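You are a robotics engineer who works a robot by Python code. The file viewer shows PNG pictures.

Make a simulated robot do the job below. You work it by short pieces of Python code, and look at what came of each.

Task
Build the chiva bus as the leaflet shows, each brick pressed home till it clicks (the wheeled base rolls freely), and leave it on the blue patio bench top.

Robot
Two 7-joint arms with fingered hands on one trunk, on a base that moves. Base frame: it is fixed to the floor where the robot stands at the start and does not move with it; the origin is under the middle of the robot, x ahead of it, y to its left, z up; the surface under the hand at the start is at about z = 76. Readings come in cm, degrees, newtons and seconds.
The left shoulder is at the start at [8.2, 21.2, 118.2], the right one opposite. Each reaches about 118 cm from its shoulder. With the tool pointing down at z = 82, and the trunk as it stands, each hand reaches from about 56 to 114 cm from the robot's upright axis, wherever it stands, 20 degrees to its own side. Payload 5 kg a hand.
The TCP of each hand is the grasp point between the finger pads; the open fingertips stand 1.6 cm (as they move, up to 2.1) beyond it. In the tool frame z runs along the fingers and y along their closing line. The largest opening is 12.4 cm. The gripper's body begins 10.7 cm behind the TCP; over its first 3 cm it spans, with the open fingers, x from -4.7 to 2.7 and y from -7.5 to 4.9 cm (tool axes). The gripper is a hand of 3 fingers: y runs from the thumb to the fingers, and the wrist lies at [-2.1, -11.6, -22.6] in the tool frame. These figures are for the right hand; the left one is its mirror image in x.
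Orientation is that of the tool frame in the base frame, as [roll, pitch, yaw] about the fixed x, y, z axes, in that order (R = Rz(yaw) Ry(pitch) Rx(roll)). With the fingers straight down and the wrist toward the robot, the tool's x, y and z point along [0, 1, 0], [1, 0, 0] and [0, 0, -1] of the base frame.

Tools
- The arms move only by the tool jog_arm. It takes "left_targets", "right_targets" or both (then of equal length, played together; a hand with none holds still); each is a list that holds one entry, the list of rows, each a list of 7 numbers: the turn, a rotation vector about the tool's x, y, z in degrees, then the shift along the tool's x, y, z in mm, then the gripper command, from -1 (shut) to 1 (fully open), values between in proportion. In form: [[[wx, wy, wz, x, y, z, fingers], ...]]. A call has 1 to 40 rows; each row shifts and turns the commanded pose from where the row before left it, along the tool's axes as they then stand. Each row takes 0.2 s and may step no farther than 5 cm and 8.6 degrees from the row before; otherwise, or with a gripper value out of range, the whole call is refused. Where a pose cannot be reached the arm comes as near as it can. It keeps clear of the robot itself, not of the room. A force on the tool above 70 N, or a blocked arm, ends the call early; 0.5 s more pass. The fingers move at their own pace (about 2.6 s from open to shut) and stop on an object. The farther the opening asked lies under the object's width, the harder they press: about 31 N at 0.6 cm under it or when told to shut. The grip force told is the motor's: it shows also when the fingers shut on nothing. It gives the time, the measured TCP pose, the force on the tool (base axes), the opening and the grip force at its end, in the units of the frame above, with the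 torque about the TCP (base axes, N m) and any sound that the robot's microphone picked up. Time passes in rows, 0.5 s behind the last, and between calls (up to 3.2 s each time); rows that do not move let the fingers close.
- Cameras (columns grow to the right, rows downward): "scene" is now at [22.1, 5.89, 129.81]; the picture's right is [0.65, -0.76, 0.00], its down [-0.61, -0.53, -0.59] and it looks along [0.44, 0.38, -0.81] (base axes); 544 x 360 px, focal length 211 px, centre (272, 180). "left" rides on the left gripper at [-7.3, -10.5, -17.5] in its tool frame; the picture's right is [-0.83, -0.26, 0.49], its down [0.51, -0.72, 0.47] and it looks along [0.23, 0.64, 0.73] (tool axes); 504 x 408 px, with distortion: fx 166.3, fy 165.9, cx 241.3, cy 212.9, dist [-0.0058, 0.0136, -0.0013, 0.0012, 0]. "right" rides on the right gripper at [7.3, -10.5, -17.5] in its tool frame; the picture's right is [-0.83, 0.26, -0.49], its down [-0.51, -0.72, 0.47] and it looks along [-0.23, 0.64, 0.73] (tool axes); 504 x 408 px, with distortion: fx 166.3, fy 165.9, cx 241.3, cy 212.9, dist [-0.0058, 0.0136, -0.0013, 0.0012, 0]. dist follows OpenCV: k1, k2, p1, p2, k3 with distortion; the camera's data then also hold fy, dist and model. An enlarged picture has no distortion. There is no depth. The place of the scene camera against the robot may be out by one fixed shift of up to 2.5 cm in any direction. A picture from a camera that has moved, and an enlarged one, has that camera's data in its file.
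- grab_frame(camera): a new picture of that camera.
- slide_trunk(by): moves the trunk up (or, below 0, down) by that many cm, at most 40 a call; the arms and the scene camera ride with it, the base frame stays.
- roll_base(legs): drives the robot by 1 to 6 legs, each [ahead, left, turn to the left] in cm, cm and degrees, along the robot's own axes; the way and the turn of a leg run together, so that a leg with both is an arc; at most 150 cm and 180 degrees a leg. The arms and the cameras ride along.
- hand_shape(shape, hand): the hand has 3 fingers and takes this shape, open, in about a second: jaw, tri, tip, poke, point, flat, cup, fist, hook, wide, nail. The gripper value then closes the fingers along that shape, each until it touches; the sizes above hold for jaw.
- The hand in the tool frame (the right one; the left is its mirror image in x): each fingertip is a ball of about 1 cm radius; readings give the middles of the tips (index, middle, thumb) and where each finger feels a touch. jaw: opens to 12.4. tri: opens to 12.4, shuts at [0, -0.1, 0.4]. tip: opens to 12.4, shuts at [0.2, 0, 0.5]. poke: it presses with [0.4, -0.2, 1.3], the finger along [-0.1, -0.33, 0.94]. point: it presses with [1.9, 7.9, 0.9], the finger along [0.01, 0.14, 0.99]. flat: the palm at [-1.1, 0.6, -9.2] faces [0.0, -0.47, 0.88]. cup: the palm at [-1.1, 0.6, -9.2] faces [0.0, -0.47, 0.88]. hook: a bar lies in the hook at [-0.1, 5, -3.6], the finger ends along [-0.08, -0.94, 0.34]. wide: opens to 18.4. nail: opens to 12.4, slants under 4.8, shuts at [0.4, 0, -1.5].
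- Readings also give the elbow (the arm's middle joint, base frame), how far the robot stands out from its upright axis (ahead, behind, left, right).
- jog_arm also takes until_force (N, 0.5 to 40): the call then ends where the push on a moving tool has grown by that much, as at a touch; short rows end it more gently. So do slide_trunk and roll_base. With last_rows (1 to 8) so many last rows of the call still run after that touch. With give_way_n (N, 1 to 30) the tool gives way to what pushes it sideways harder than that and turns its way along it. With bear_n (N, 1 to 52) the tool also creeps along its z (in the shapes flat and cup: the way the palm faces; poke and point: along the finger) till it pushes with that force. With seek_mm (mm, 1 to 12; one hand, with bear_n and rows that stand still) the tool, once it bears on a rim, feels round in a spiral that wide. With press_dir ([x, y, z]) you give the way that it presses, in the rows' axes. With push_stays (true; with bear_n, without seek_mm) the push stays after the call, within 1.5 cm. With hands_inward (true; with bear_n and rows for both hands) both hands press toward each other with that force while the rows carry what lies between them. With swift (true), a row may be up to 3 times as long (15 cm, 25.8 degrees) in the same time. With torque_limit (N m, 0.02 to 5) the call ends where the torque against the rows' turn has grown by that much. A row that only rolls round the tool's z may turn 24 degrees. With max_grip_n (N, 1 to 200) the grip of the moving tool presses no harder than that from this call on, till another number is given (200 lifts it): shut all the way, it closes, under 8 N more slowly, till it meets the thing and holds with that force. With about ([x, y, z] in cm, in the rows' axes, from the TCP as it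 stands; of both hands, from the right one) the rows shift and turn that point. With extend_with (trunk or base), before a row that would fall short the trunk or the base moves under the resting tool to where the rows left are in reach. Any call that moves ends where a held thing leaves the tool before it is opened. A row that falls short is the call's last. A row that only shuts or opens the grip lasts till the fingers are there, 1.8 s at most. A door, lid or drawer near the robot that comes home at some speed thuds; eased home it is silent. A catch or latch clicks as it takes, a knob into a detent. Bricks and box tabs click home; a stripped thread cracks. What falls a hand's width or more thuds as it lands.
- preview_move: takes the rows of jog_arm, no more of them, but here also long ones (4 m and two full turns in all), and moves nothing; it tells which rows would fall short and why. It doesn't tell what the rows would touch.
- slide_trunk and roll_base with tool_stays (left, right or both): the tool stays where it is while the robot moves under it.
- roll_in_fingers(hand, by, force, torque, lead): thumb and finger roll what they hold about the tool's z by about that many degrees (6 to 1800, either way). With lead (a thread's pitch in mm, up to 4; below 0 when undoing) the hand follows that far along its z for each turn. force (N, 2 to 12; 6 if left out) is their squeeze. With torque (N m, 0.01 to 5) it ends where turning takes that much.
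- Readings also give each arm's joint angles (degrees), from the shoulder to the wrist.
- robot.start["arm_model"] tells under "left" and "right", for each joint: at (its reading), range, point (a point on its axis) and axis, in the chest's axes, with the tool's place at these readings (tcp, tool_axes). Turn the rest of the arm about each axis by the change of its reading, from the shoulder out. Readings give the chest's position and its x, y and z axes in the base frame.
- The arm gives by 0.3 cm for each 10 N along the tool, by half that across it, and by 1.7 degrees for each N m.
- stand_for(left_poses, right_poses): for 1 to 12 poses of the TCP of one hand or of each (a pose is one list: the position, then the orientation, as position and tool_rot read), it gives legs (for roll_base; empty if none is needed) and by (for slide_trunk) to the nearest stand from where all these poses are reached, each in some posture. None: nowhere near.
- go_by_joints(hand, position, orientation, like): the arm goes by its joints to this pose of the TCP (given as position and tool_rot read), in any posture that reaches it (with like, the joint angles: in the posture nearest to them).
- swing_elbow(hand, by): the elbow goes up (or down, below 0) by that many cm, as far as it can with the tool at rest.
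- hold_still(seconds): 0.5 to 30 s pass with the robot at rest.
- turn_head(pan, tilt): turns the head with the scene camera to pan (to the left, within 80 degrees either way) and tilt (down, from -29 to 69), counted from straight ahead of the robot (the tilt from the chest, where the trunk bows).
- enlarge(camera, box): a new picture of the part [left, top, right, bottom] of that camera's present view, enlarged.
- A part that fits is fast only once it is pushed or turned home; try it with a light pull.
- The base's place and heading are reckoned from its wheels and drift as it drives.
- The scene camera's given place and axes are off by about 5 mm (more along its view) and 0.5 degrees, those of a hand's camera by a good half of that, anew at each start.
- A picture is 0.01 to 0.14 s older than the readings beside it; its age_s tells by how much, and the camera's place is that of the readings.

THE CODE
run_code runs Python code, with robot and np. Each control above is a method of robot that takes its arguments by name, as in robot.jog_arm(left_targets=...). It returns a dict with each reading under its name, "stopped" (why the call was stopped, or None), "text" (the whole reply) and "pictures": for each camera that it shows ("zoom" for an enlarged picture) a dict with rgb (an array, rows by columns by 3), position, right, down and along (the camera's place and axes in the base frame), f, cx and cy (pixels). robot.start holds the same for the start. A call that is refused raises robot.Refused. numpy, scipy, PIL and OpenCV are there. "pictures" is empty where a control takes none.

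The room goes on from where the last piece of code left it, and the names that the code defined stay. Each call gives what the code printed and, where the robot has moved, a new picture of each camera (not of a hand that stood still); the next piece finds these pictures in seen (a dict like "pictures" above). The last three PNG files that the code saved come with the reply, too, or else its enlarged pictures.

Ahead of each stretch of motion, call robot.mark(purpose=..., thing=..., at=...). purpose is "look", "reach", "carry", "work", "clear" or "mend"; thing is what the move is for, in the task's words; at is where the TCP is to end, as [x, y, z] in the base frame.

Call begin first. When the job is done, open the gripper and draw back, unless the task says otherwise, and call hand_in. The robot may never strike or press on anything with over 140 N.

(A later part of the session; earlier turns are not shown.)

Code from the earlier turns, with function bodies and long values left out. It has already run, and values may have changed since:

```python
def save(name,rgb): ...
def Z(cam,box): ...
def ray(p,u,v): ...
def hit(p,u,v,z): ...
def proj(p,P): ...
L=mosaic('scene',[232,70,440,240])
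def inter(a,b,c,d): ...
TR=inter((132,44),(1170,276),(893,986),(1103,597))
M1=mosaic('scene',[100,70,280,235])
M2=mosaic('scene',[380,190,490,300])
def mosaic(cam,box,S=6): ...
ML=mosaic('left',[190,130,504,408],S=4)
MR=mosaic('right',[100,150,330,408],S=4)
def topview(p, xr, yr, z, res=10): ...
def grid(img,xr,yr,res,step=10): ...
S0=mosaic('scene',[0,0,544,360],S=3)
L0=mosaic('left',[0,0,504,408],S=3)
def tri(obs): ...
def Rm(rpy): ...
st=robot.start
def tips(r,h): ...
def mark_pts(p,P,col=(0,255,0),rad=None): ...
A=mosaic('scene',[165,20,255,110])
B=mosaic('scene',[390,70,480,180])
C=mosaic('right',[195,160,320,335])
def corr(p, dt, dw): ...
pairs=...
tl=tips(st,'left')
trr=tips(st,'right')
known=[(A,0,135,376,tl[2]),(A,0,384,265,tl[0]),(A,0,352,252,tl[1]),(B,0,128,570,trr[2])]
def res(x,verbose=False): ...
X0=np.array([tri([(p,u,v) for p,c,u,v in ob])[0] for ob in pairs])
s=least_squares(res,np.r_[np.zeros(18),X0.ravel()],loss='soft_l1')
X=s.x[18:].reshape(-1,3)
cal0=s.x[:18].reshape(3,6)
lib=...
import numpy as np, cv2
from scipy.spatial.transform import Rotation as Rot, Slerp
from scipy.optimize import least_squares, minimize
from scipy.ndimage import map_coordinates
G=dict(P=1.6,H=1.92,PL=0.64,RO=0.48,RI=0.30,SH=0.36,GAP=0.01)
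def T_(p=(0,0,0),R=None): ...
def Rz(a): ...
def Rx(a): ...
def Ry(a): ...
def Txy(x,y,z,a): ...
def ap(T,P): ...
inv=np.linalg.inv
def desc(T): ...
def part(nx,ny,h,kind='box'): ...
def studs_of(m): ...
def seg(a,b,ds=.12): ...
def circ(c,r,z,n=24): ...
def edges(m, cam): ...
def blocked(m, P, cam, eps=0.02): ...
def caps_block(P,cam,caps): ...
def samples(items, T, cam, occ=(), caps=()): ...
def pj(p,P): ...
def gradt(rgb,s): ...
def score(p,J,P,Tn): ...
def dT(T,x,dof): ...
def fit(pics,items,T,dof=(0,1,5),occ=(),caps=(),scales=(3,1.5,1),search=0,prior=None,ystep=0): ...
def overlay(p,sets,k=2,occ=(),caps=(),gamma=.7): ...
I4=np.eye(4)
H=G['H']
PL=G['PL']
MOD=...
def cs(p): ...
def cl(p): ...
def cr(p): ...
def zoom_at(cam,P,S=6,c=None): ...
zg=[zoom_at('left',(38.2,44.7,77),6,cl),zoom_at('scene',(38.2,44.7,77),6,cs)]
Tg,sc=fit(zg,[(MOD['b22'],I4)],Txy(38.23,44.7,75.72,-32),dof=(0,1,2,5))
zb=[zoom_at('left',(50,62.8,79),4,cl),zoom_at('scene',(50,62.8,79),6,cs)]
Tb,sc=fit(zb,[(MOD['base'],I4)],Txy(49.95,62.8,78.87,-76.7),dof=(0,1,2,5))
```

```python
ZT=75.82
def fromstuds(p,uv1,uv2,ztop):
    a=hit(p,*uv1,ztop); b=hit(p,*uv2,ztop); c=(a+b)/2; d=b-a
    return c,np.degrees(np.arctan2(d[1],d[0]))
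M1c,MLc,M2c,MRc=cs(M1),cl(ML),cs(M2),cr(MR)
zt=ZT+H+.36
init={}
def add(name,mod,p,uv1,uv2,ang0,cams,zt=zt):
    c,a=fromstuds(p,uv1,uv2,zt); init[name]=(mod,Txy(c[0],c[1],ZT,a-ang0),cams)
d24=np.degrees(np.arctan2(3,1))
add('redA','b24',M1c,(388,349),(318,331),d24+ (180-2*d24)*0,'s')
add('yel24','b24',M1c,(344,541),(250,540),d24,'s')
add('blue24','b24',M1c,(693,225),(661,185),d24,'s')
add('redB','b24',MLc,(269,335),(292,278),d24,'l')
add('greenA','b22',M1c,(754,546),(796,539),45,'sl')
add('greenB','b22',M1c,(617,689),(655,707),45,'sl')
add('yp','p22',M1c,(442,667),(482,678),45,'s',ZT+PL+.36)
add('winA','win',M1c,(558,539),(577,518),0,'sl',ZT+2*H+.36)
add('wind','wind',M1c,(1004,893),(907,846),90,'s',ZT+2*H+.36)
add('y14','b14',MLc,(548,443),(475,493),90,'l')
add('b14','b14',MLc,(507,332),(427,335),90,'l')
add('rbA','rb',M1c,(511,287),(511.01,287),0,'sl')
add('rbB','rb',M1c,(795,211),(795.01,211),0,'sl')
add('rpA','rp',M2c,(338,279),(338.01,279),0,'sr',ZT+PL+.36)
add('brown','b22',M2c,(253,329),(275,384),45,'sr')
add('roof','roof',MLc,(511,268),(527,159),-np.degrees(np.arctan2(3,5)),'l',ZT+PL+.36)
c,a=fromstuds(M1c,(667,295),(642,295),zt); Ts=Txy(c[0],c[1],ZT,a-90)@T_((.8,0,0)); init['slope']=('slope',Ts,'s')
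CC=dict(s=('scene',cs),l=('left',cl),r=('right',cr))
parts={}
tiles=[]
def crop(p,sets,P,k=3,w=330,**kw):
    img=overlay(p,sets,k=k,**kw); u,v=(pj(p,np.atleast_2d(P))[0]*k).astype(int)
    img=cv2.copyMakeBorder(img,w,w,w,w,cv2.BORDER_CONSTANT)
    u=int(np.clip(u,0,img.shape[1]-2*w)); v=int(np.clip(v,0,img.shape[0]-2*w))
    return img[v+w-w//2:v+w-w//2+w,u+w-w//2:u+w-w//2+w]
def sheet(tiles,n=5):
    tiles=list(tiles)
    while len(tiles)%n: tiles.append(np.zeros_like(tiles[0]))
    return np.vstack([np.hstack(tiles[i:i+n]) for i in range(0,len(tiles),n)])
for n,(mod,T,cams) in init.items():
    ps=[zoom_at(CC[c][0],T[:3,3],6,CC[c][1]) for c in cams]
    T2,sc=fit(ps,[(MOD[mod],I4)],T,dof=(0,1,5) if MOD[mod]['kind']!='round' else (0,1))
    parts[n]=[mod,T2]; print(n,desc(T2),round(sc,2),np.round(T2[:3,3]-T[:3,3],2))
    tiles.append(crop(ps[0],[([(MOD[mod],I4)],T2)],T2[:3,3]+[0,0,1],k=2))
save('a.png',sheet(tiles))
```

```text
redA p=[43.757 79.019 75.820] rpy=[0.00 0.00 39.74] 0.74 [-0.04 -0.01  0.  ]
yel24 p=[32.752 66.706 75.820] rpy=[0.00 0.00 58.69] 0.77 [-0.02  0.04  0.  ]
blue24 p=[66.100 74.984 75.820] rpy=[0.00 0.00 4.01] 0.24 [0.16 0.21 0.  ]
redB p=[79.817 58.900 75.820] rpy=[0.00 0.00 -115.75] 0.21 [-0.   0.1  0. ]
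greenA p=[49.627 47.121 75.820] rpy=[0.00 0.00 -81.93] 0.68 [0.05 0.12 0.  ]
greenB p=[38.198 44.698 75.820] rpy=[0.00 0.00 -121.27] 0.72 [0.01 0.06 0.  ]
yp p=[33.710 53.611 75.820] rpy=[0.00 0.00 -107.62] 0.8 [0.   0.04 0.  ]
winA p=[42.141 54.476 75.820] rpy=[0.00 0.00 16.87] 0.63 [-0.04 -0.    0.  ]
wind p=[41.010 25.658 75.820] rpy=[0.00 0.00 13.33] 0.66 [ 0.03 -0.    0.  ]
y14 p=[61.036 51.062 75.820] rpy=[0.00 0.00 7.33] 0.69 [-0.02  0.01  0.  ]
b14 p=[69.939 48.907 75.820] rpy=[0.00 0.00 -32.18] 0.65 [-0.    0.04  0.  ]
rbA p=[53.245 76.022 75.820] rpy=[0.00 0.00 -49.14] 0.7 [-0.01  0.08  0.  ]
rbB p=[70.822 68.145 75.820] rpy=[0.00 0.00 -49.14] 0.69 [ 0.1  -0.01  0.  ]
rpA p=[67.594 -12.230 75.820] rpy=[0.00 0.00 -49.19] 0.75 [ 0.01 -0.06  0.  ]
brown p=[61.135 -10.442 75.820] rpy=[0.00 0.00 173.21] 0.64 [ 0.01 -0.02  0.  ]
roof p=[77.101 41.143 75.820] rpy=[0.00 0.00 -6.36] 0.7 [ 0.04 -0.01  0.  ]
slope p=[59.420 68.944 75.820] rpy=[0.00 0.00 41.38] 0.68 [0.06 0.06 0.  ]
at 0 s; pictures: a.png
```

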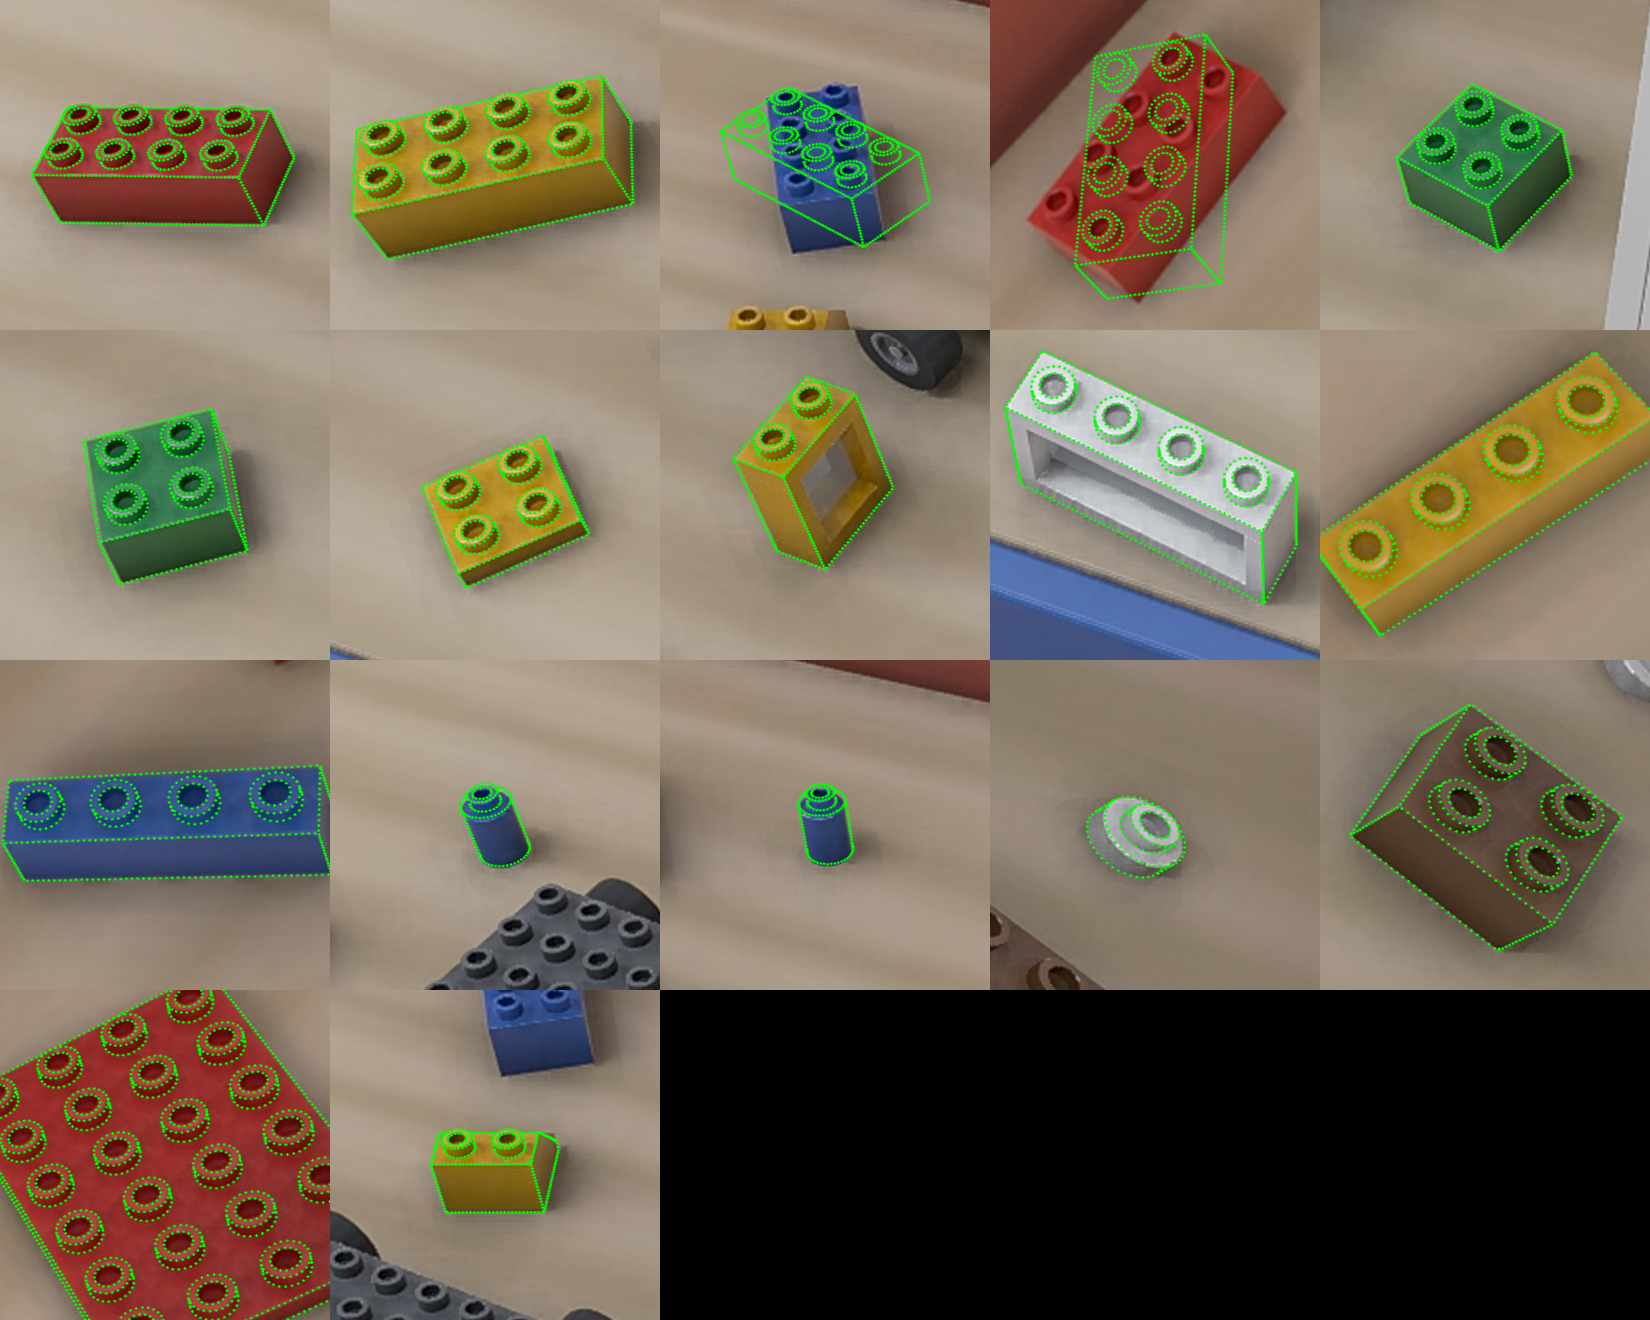

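```python
for n,cam in(('blue24','s'),('redB','l')):
    mod,T=parts[n]; T=init[n][1]@Txy(0,0,0,-36.87)
    ps=[zoom_at(CC[cam][0],T[:3,3],6,CC[cam][1])]
    T2,sc=fit(ps,[(MOD[mod],I4)],T,search=.24); parts[n][1]=T2; print(n,desc(T2),sc)
lib2=r'''
AM=robot.start['arm_model']
def chestT(r): return T_(r['chest position'],np.array(r['chest axes']).T)
def fk(h,q):
    m=AM[h]; T=np.eye(4); pts=[]; axs=[]
    for i in range(7):
        p=np.array(m['point'][i]); a=np.array(m['axis'][i]); a=a/np.linalg.norm(a)
        pts.append(ap(T,p)); axs.append(T[:3,:3]@a)
        R=Rot.from_rotvec(a*np.radians(q[i]-m['at'][i])).as_matrix(); T=T@T_(p-R@p,R)
    return T@T_(m['tcp'],np.array(m['tool_axes']).T),np.array(pts),np.array(axs)
def ik(h,Tw,q0,C,w=1e-3):
    Tc=inv(C)@Tw; lo,hi=np.array(AM[h]['range']).T
    def f(q):
        T=fk(h,q)[0]
        return np.r_[T[:3,3]-Tc[:3,3],Rot.from_matrix(T[:3,:3]@Tc[:3,:3].T).as_rotvec()*30,w*(q-q0),2*w*np.maximum(0,15-np.minimum(q-lo,hi-q))]
    s=least_squares(f,np.clip(q0,lo+.01,hi-.01),bounds=(lo,hi))
    return s.x,np.linalg.norm(s.fun[:6]),ap(C,fk(h,s.x)[1])
ST=dict(robot.start)
GR=dict(left=1.,right=1.)
def upd(r):
    for k,v in r.items():
        if k!='pictures': ST[k]=v
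    return r
def tcp(h,r=None):
    r=r or ST; return T_(r[h+'_position'],Rm(r[h+'_tool_rot']))
def down(yaw): return Rz(yaw)@np.array([[0,1,0],[1,0,0],[0,0,-1.]]).T
def P_(p,yaw): return T_(p,down(yaw))
def gcmd(w): return float(np.clip(w/12.4*2-1,-1,1))
def path(T0,wps,step=4.0,rstep=7.5,blend=3.0,ease=True,n=None,rot_span=None):
    # smooth path through waypoints (corners rounded), returns poses per row
    Ts=[T0]+list(wps); P=np.array([T[:3,3] for T in Ts]); Rs=Rot.from_matrix([T[:3,:3] for T in Ts])
    d=np.linalg.norm(np.diff(P,axis=0),axis=1); a=np.degrees((Rs[:-1].inv()*Rs[1:]).magnitude())
    c=np.maximum(np.maximum(d/step,a/rstep),1e-6); s=np.r_[0,np.cumsum(c)]; sl=Slerp(s,Rs)
    u=np.linspace(0,s[-1],400); Q=np.array([np.interp(u,s,P[:,i]) for i in range(3)]).T
    for k in range(1,len(Ts)-1):
        if min(d[k-1],d[k])<1e-3: continue
        b=min(blend,d[k-1]*.5,d[k]*.5); s0=s[k]-c[k-1]*b/d[k-1]; s1=s[k]+c[k]*b/d[k]
        A=P[k]+(P[k-1]-P[k])*b/d[k-1]; B=P[k]+(P[k+1]-P[k])*b/d[k]; m=(u>s0)&(u<s1); t=((u[m]-s0)/(s1-s0))[:,None]
        Q[m]=(1-t)**2*A+2*t*(1-t)*P[k]+t*t*B
    if n is None: n=int(np.ceil(s[-1]+(1.5 if ease and s[-1]>.8 else 0)))
    w=np.ones(n)
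    if ease and n>=4: w[0]=.5; w[-1]=.3; w[-2]=.7
    elif ease and n==3: w[:]=[.7,1,.5]
    uu=np.minimum(np.cumsum(w)/w.sum()*s[-1],s[-1])
    return [T_([np.interp(x,u,Q[:,i]) for i in range(3)],sl(x).as_matrix()) for x in uu]
def rows(T0,Ts,g):
    out=[]; g=np.broadcast_to(g,(len(Ts),))
    for T,gg in zip(Ts,g):
        D=inv(T0)@T; out.append([*np.degrees(Rot.from_matrix(D[:3,:3]).as_rotvec()),*(D[:3,3]*10),float(gg)]); T0=T
    return [[float(x) for x in r] for r in out]
def brief(r,hs=('left','right')):
    s='t=%s stopped=%s'%(r.get('time'),r.get('stopped'))
    for h in hs:
        s+='\n %s p=%s rot=%s F=%s M=%s w=%s gf=%s tips=%s q=%s elbow=%s'%(h,*[r.get(h+'_'+k) for k in('position','tool_rot','force','torque','gripper_width','grip_force','fingertips','joint angles','elbow')])
    known=('time','left_','right_','trunk travel','robot x','stands out','chest','head pan')
    for l in r['text'].split('\n'):
        if l.strip() and (not l.startswith(known) or 'touch' in l): s+='\n  # '+l
    print(s)
def plan(h,wps,g=None,**pk):
    T0=tcp(h); Ts=path(T0,wps,**pk)
    return rows(T0,Ts,GR[h] if g is None else g)
def jog(h,rs,quiet=False,**kw):
    r=upd(robot.jog_arm(**{h+'_targets':[rs]},**kw)); GR[h]=rs[-1][6]
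    if not quiet: brief(r,(h,))
    return r
def go(h,wps,g=None,pk={},quiet=False,**kw): return jog(h,plan(h,wps,g,**pk),quiet,**kw)
def go2(wl,wr,gl=None,gr=None,pk={},**kw):
    n=max(len(path(tcp('left'),wl,**pk)),len(path(tcp('right'),wr,**pk)))
    a=plan('left',wl,gl,n=n,**pk); b=plan('right',wr,gr,n=n,**pk)
    r=upd(robot.jog_arm(left_targets=[a],right_targets=[b],**kw)); GR['left']=a[-1][6]; GR['right']=b[-1][6]; brief(r); return r
def prev(h,wps,**pk):
    r=robot.preview_move(**{h+'_targets':[plan(h,wps,**pk)]}); print(r['text']); return r
def sim(h,wps,q=None,C=None,T0=None,every=2):
    q=np.array(ST[h+'_joint angles'] if q is None else q,float); C=chestT(ST) if C is None else C
    Ts=path(tcp(h) if T0 is None else T0,wps)
    for i,T in enumerate(Ts):
        q,e,pts=ik(h,T,q,C)
        if i%every==0 or i==len(Ts)-1: print(i,np.round(T[:3,3],1),'e=%.2f'%e,np.round(q),'elbow',np.round(pts[3]),'wrist',np.round(pts[5]))
    return q
'''
open('movelib.py','w').write(lib2); exec(lib2)
print(desc(chestT(ST)@fk('left',ST['left_joint angles'])[0]),desc(P_((0,0,0),0)))
prev('right',[P_((69.2,3.6,107),0),P_((84,3.6,107),0)])
prev('right',[P_((69.2,-3,98.8),0),P_((55,-3,95),0)])
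prev('left',[P_((75,59,90),-60),P_((79.8,58.9,78),-62)])
sim('left',[P_((75,59,90),-60),P_((79.8,58.9,78),-62)])
```

```text
blue24 p=[65.639 74.298 75.820] rpy=[0.00 0.00 -35.06] 0.5231694933103943
redB p=[79.833 58.899 75.820] rpy=[0.00 0.00 -152.76] 0.6743012539058766
p=[57.674 59.892 99.507] rpy=[-180.00 -0.06 89.96] p=[0.000 0.000 0.000] rpy=[180.00 0.00 90.00]
every row is in reach
right fingertips at the last pose, as now bent (base frame): [[91.1, 4.5, 106.6], [91.1, 2.0, 106.5], [76.8, 3.6, 106.8]]
every row is in reach
right fingertips at the last pose, as now bent (base frame): [[62.1, -2.0, 94.6], [62.1, -4.5, 94.5], [47.8, -2.9, 94.8]]
every row is in reach
left fingertips at the last pose, as now bent (base frame): [[82.3, 52.4, 77.6], [84.5, 53.5, 77.5], [76.3, 65.4, 77.8]]
0 [59.  59.8 98.9] e=0.00 [ 31.  61.  30. 112.  67. -89.   3.] elbow [11. 64. 96.] wrist [ 48.  63. 122.]
2 [63.2 59.6 96.6] e=0.00 [ 39.  62.  20. 103.  74. -86. -13.] elbow [14. 64. 97.] wrist [ 53.  65. 119.]
4 [67.3 59.4 94.3] e=0.00 [ 51.  60.   9.  93.  80. -87. -30.] elbow [19. 63. 97.] wrist [ 59.  67. 117.]
6 [71.5 59.2 92. ] e=0.00 [ 63.  56.  -1.  81.  82. -93. -48.] elbow [25. 61. 97.] wrist [ 65.  69. 115.]
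8 [75.5 59.  88.4] e=0.00 [ 73.  51.  -8.  67.  81. -97. -65.] elbow [31. 58. 98.] wrist [ 72.  70. 111.]
10 [78.4 58.9 81.6] e=0.00 [ 75.  47. -11.  58.  78. -93. -72.] elbow [33. 56. 97.] wrist [ 75.  70. 104.]
12 [79.8 58.9 78. ] e=0.00 [ 77.  45. -13.  52.  77. -91. -77.] elbow [35. 54. 96.] wrist [ 76.  70. 101.]
at 0 s; pictures: scene, 172_zoom.png, 174_zoom.png
```

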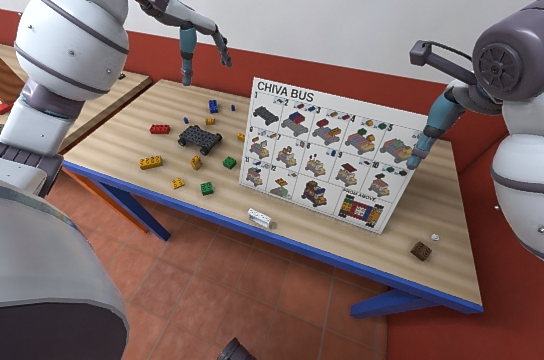

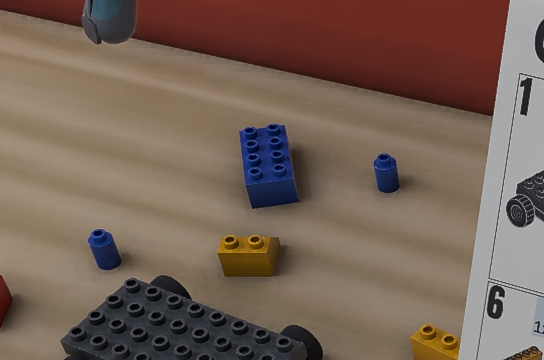

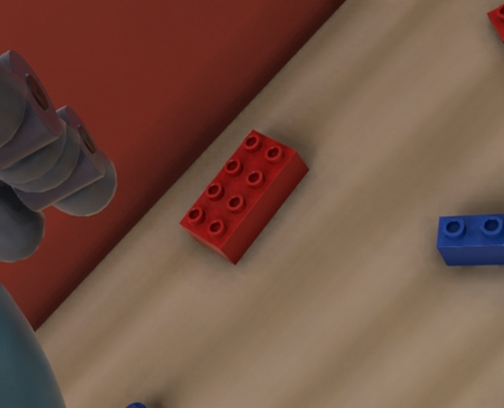

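```python
S0c=cs(S0); L0c=cl(L0)
def plane2(p,a,b):
    n=np.cross(ray(p,*a),ray(p,*b)); n/=np.linalg.norm(n); return n,n@p['position']
n1,d1=plane2(S0c,(390,92),(1350,252)); n2,d2=plane2(MLc,(75,178),(243,0))
dirn=np.cross(n1,n2); dirn/=np.linalg.norm(dirn); print(dirn)
for y in (20,60,100): print(np.linalg.solve([n1,n2,[0,1,0]],[d1,d2,y]))
cor=[hit(S0c,*uv,ZT) for uv in[(484,238),(1353,427),(1448,918),(190,482)]]
print(np.round(cor,1)); e=cor[0]-cor[1]; ang=np.degrees(np.arctan2(e[1],e[0]))-90; print(ang)
NV=Rz(ang)[:,0]; LV=Rz(ang)[:,1]
def nl(P): P=np.array(P,float); return np.round([P[:2]@NV[:2],P[:2]@LV[:2]],1)
print([nl(c) for c in cor]); print('wall',nl(np.linalg.solve([n1,n2,[0,1,0]],[d1,d2,60])))
for n,(m,T) in parts.items(): print(n,nl(T[:3,3]))
print('neighbour table',[nl(hit(S0c,*uv,ZT)) for uv in[(447,230),(195,425),(365,228),(20,330),(60,300)]])
sim('left',[P_((50,60,80),13.5)],every=20)
z=zoom_at('scene',parts['blue24'][1][:3,3],6,cs)
T2,sc=fit([z],[(MOD['b24'],I4)],parts['blue24'][1],search=.64,ystep=2); print(desc(T2),sc); parts['blue24'][1]=T2
save('a.png',crop(z,[([(MOD['b24'],I4)],T2)],T2[:3,3]+[0,0,1],k=3,w=500))
```

```text
[-0.32504518  0.94556761 -0.0157331 ]
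[99.04097787 20.         95.75356466]
[85.29071061 60.         95.0880133 ]
[ 71.54044335 100.          94.42246194]
[[ 64.5 112.1  75.8]
 [109.3  -5.7  75.8]
 [ 58.3 -25.1  75.8]
 [ 14.   91.1  75.8]]
20.799233009099993
[array([100.1,  81.9]), array([100.1, -44.1]), array([ 45.6, -44.2]), array([45.4, 80.2])]
wall [101.   25.8]
redA [69.  58.3]
yel24 [54.3 50.7]
blue24 [87.7 46.1]
redB [95.5 26.7]
greenA [63.1 26.4]
greenB [51.6 28.2]
yp [50.5 38.1]
winA [58.7 36. ]
wind [47.4  9.4]
y14 [75.2 26.1]
b14 [82.7 20.9]
rbA [76.8 52.2]
rbB [90.4 38.6]
rpA [ 58.8 -35.4]
brown [ 53.4 -31.5]
roof [86.7 11.1]
slope [80.  43.4]
neighbour table [array([100.1,  89.1]), array([52.4, 87.7]), array([ 96. , 102.1]), array([ 58., 127.]), array([ 64.9, 128.9])]
0 [57.3 59.9 97.8] e=0.00 [ 28.  58.  34. 115.  63. -91.   7.] elbow [10. 63. 94.] wrist [ 46.  62. 120.]
6 [50. 60. 80.] e=0.00 [ 11.  39.  38. 122.  45. -82.   8.] elbow [-1. 53. 84.] wrist [ 38.  59. 103.]
p=[65.636 74.305 75.820] rpy=[0.00 0.00 -35.04] 0.5253297307006637
at 0 s; pictures: a.png
```

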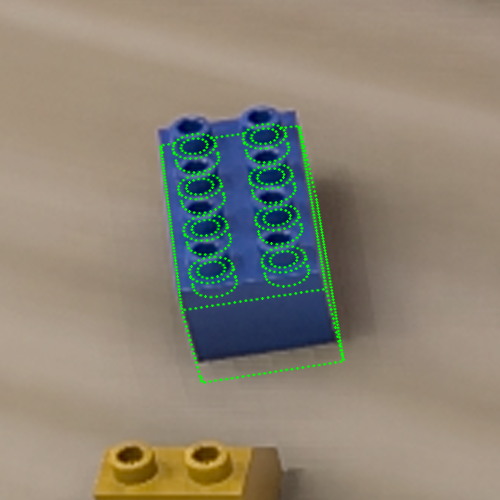

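```python
T2,sc=fit([z],[(MOD['b24'],I4)],parts['blue24'][1]@T_((0,.8,0))); print(desc(T2),sc); parts['blue24'][1]=T2
pA=parts['redA'][1][:3,3]
robot.mark(purpose='reach',thing='red 2x4 brick',at=[float(pA[0]),float(pA[1]),77.5])
r=upd(robot.hand_shape(shape='tip',hand='left')); brief(r,('left',))
r=go('left',[P_((pA[0]+1,pA[1]-1.5,88),-45),P_((pA[0],pA[1],82),-50.3)],g=gcmd(8.4))
print(desc(P_((pA[0],pA[1],82),-50.3)))
```

```text
p=[66.014 74.942 75.820] rpy=[0.00 0.00 -35.13] 0.6714720445785751
t=0.9 stopped=None
 left p=[57.99, 59.84, 99.53] rot=[180.0, 0.1, 89.9] F=[-0.4, 0.0, -0.2] M=[-0.01, -0.02, -0.01] w=11.92 gf=0.0 tips=[[-0.16, 6.7, 0.39], [1.34, -0.39, -5.16], [0.09, -7.18, 0.2]] q=[29.6, 60.0, 33.1, 114.4, 65.2, -91.3, 6.3] elbow=[10.6, 63.66, 95.64]
t=3.4 stopped=None
 left p=[43.52, 79.11, 82.17] rot=[-179.9, -0.1, 39.8] F=[-0.7, 0.3, 0.6] M=[0.01, -0.03, 0.04] w=8.27 gf=0.1 tips=[[0.04, 5.18, 0.52], [1.27, -0.5, -5.69], [-0.01, -5.26, 0.35]] q=[15.2, 56.8, 46.0, 79.0, 89.5, -99.9, -76.0] elbow=[3.88, 62.28, 94.47]
  # left joints allow a turn about the tool's z of: [110.0, -150.0]
p=[43.757 79.019 82.000] rpy=[180.00 0.00 39.70]
at 3 s; pictures: scene, left
```

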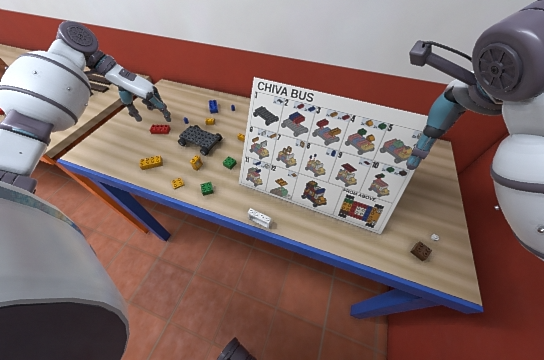

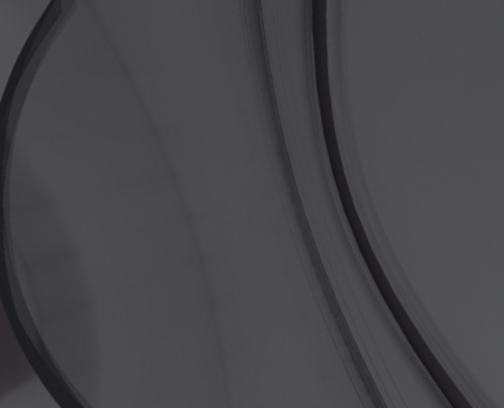

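```python
z=zoom_at('scene',[43.7,79,80],6,cs)
print(z['position'])
img=mark_pts(z,tips(ST,'left'),rad=1)
z2=dict(z); z2['rgb']=img
save('a.png',overlay(z2,[([(MOD['b24'],I4)],parts['redA'][1])]))
z=mosaic('scene',[0,0,220,200],S=4); save('b.png',z['rgb'])
print(ST['chest position'])
```

```text
[ 24.2012876    6.82641348 129.83985777]
[6.32, 0.0, 119.17]
at 3 s; pictures: a.png, b.png
```

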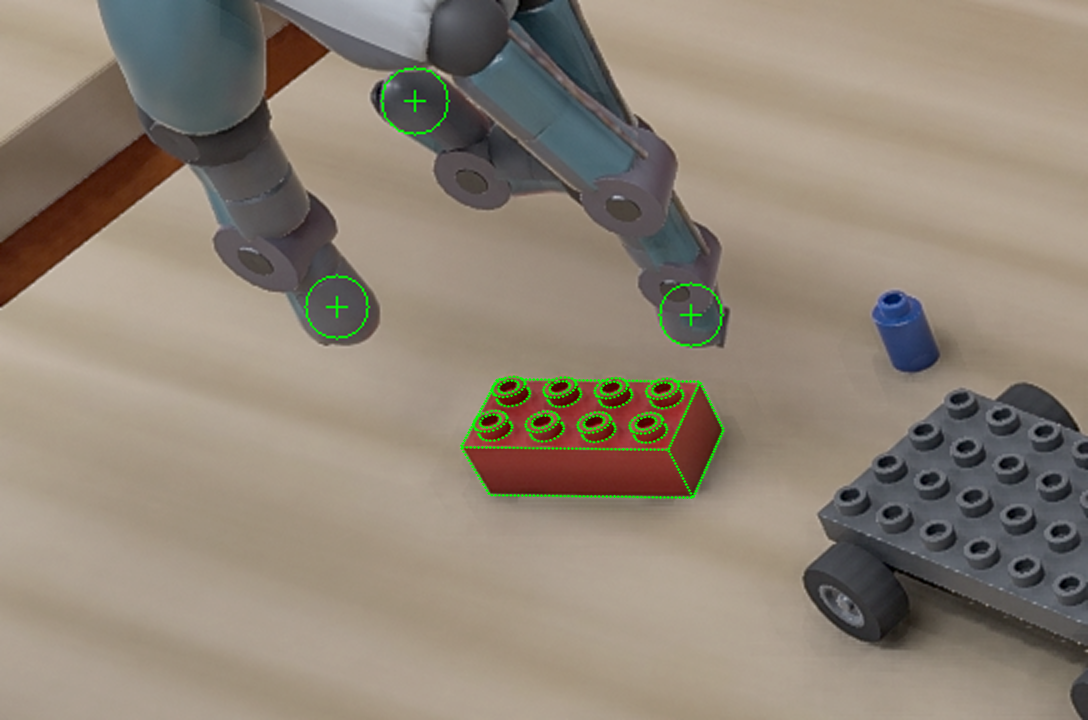

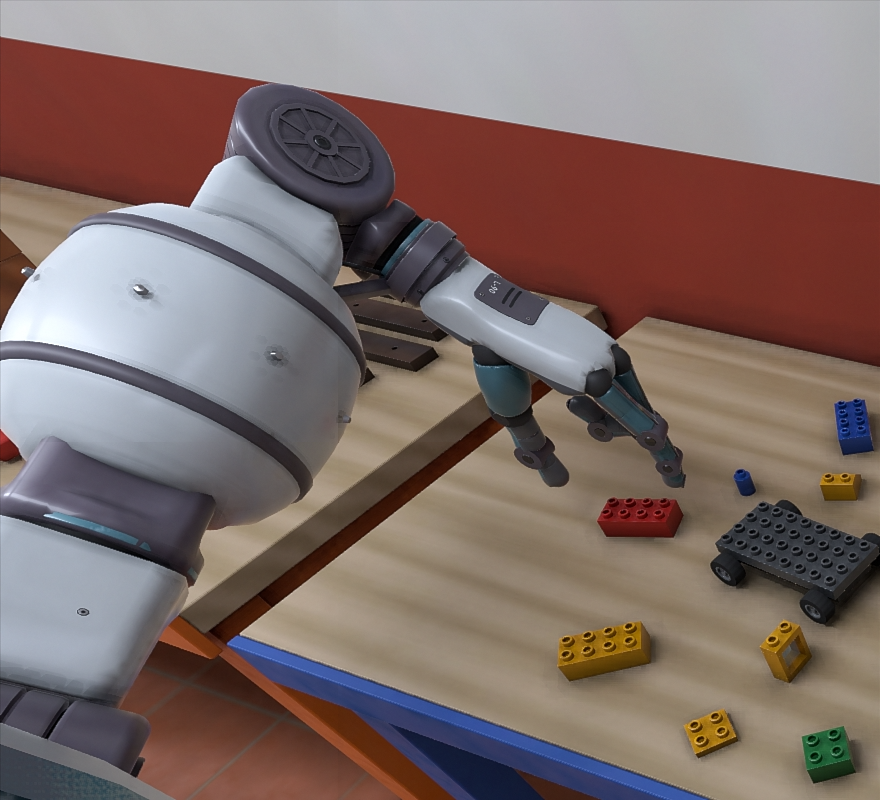

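```python
r=go('left',[P_((pA[0],pA[1],77.7),-50.26)],pk=dict(step=1.5),until_force=6)
if not r['stopped']:
    r=jog('left',[[0,0,0,0,0,0,gcmd(5.4)],[0,0,0,0,0,0,gcmd(5.4)]])
z=zoom_at('scene',[43.7,79,78],6,cs)
z2=dict(z); z2['rgb']=mark_pts(z,tips(ST,'left'),rad=1)
save('a.png',overlay(z2,[([(MOD['b24'],I4)],parts['redA'][1])]))
```

```text
t=5.7 stopped=None
 left p=[43.81, 78.9, 77.61] rot=[-179.9, 0.0, 39.8] F=[-0.6, 0.3, -0.7] M=[-0.01, 0.02, -0.03] w=8.27 gf=0.0 tips=[[0.04, 5.18, 0.52], [1.27, -0.5, -5.69], [-0.01, -5.26, 0.35]] q=[15.8, 55.0, 43.0, 77.1, 88.0, -97.1, -78.9] elbow=[4.13, 61.93, 93.27]
  # left joints allow a turn about the tool's z of: [110.0, -320.0]
t=7.0 stopped=None
 left p=[43.8, 78.89, 77.65] rot=[-180.0, 0.0, 39.8] F=[0.7, -0.5, 1.7] M=[-0.01, -0.02, 0.01] w=5.64 gf=22.8 tips=[[-0.11, 3.62, 0.49], [1.32, -0.45, -6.25], [-0.03, -4.18, 0.39]] q=[15.8, 55.0, 43.0, 77.2, 88.1, -97.1, -78.9] elbow=[4.13, 61.93, 93.27]
  # left_touch: [[-0.03, 3.01, 0.51], -, [-0.08, -3.4, 0.37]]
  # left joints allow a turn about the tool's z of: [110.0, -320.0]
at 7 s; pictures: scene, left, a.png
```

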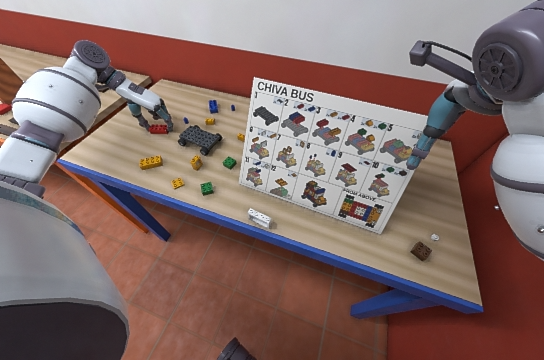

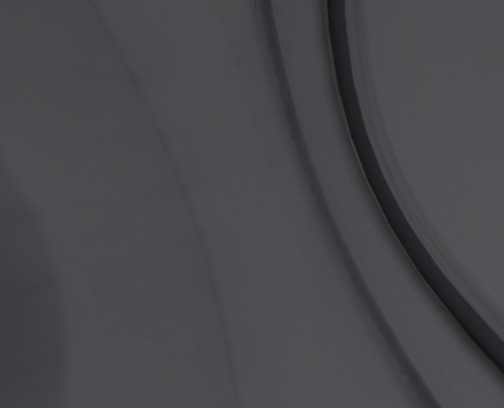

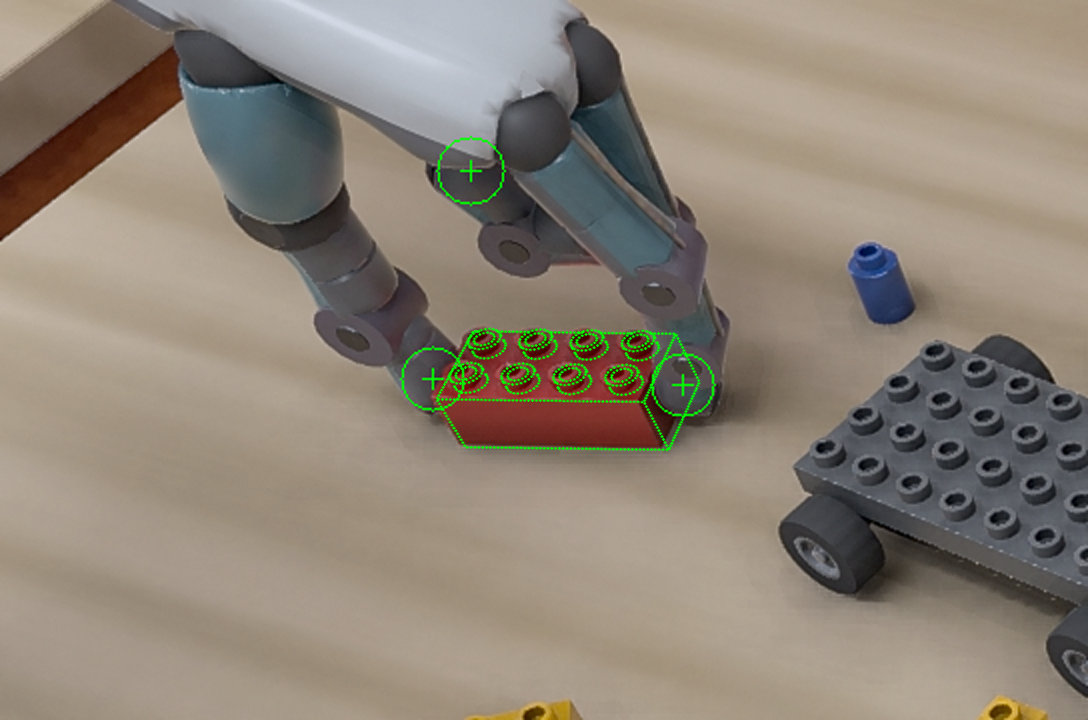

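```python
def fcaps(h,r=None):
    r=r or ST; T=tcp(h,r); t=np.array(r[h+'_fingertips']); s=1 if h=='left' else -1
    c=[(t[0],t[0]+[0,.5,-2.5],1.15),(t[0]+[0,.5,-2.5],t[0]+[-.3*s,0,-6],1.3),(t[2],t[2]+[0,-1.3,-2.2],1.3),(t[2]+[0,-1.3,-2.2],t[2]+[0,-2,-6],1.6)]
    return [(ap(T,a),ap(T,b),r_) for a,b,r_ in c]
Tb0=Tb.copy()
Th,sc=fit([z],[(MOD['b24'],I4)],parts['redA'][1],caps=fcaps('left'),search=.24); print(desc(Th),sc)
inh=inv(tcp('left'))@Th; print('in hand',desc(inh))
def slot(u,v,zz,a=0): return Txy((u-4)*1.6,(v-2)*1.6,zz,a)
def best_sym(Tt,inh,yaw,n=2):
    c=[Tt@Txy(0,0,0,360/n*k) for k in range(n)]
    return max(c,key=lambda T:(T@inv(inh))[:3,1]@Rz(yaw)[:,0])
Tt=best_sym(Tb@slot(5,2,0),inh,13)
def up(T,dz): Q=T.copy(); Q[2,3]+=dz; return Q
goal=Tt@inv(inh); print(desc(goal))
robot.mark(purpose='carry',thing='red 2x4 brick',at=[float(x) for x in goal[:3,3]])
r=go('left',[up(tcp('left'),6),up(goal,3),up(goal,1.1)],g=gcmd(5.0),pk=dict(step=3,blend=2))
print(desc(up(goal,1.1)))
```

```text
p=[43.673 79.245 75.820] rpy=[0.00 0.00 39.75] 0.693177844277384
in hand p=[0.130 -0.354 1.830] rpy=[180.00 0.00 0.05]
p=[50.703 61.219 80.756] rpy=[-180.00 0.00 103.52]
t=10.1 stopped=None
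 left p=[50.87, 61.24, 81.77] rot=[-179.8, 0.1, 103.2] F=[-0.2, 0.1, -1.1] M=[-0.01, -0.02, 0.01] w=5.46 gf=23.5 tips=[[0.0, 3.62, 0.49], [1.3, -0.31, -7.09], [-0.03, -4.18, 0.39]] q=[13.9, 40.2, 39.5, 120.4, 46.4, -84.0, 6.1] elbow=[0.77, 53.99, 84.04]
  # left_touch: [[0.0, 2.99, 0.49], -, [-0.05, -3.33, 0.48]]
  # left joints allow a turn about the tool's z of: [200.0, -60.0]
p=[50.703 61.219 81.856] rpy=[-180.00 0.00 103.52]
at 10 s; pictures: scene, left
```

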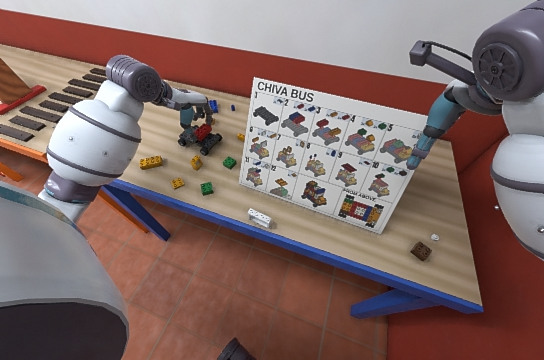

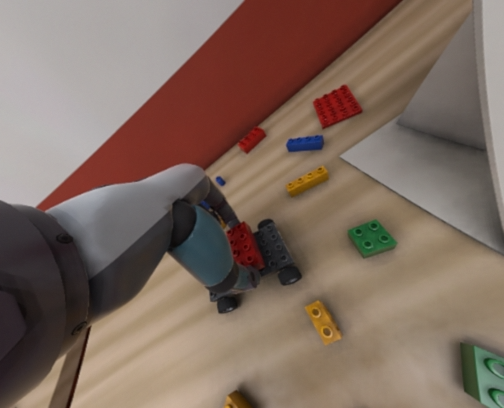

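```python
def axes(p): return np.array([p['right'],p['down'],p['along']]).T
CAL={}
for k,i in(('scene',0),('left',1),('right',2)):
    A_=axes(robot.start['pictures'][k]); CAL[k]=np.r_[A_.T@cal0[i,:3],A_.T@cal0[i,3:]]
def cc(cam,p,cal=None):
    cal=CAL[cam] if cal is None else cal
    A_=axes(p); q=corr(p,A_@cal[:3],A_@cal[3:]); q['cam']=cam; q['raw']=p; return q
def zat(cam,P,S=6): return zoom_at(cam,P,S,lambda p:cc(cam,p))
built=[(MOD['base'],I4)]
def occ_of(Tb): return [(m,Tb@T) for m,T in built]
Th=tcp('left')@inh
zl=zat('left',Tb[:3,3]+[0,-.5,1],3.5); zs=zat('scene',Tb[:3,3]+[0,0,1],6)
cp=fcaps('left'); item=[(MOD['b24'],I4)]
for nm,ps,dof in(('L',[zl],(0,1,2,3,4,5)),('S',[zs],(0,1,5)),('LS',[zl,zs],(0,1,2,3,4,5))):
    Th1,s1=fit(ps,item,Th,dof=dof,caps=cp,search=.16); Tb1,s2=fit(ps,built,Tb,dof=dof,caps=cp,occ=[(MOD['b24'],Th1)],search=.24)
    print(nm,'held',desc(Th1),round(s1,2),'| base',desc(Tb1),round(s2,2)); print('   rel',desc(inv(Tb1@slot(5,2,0))@Th1))
oc=[(MOD['b24'],Th1)]
save('a.png',overlay(zl,[(item,Th1),(built,Tb1)],occ=oc,caps=cp)); save('b.png',overlay(zs,[(item,Th1),(built,Tb1)],occ=oc,caps=cp))
save('c.png',mosaic('left',[300,0,504,200],S=4)['rgb'])
```

```text
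L held p=[51.157 61.293 80.075] rpy=[-0.23 0.67 102.58] 0.58 | base p=[50.167 62.704 79.038] rpy=[0.45 -1.22 -77.10] 0.4
   rel p=[0.017 0.658 0.997] rpy=[0.23 -0.55 179.67]
S held p=[50.969 61.398 79.941] rpy=[0.20 0.10 102.91] 0.65 | base p=[49.967 62.788 78.926] rpy=[0.00 0.00 -76.49] 0.6
   rel p=[-0.014 0.650 1.015] rpy=[0.20 0.10 179.40]
LS held p=[50.640 61.232 80.206] rpy=[-2.06 -10.46 101.98] 0.31 | base p=[49.930 62.663 79.033] rpy=[-0.01 -0.22 -76.50] 0.42
   rel p=[-0.038 0.357 1.167] rpy=[-2.06 -10.67 178.48]
at 10 s; pictures: a.png, b.png, c.png
```

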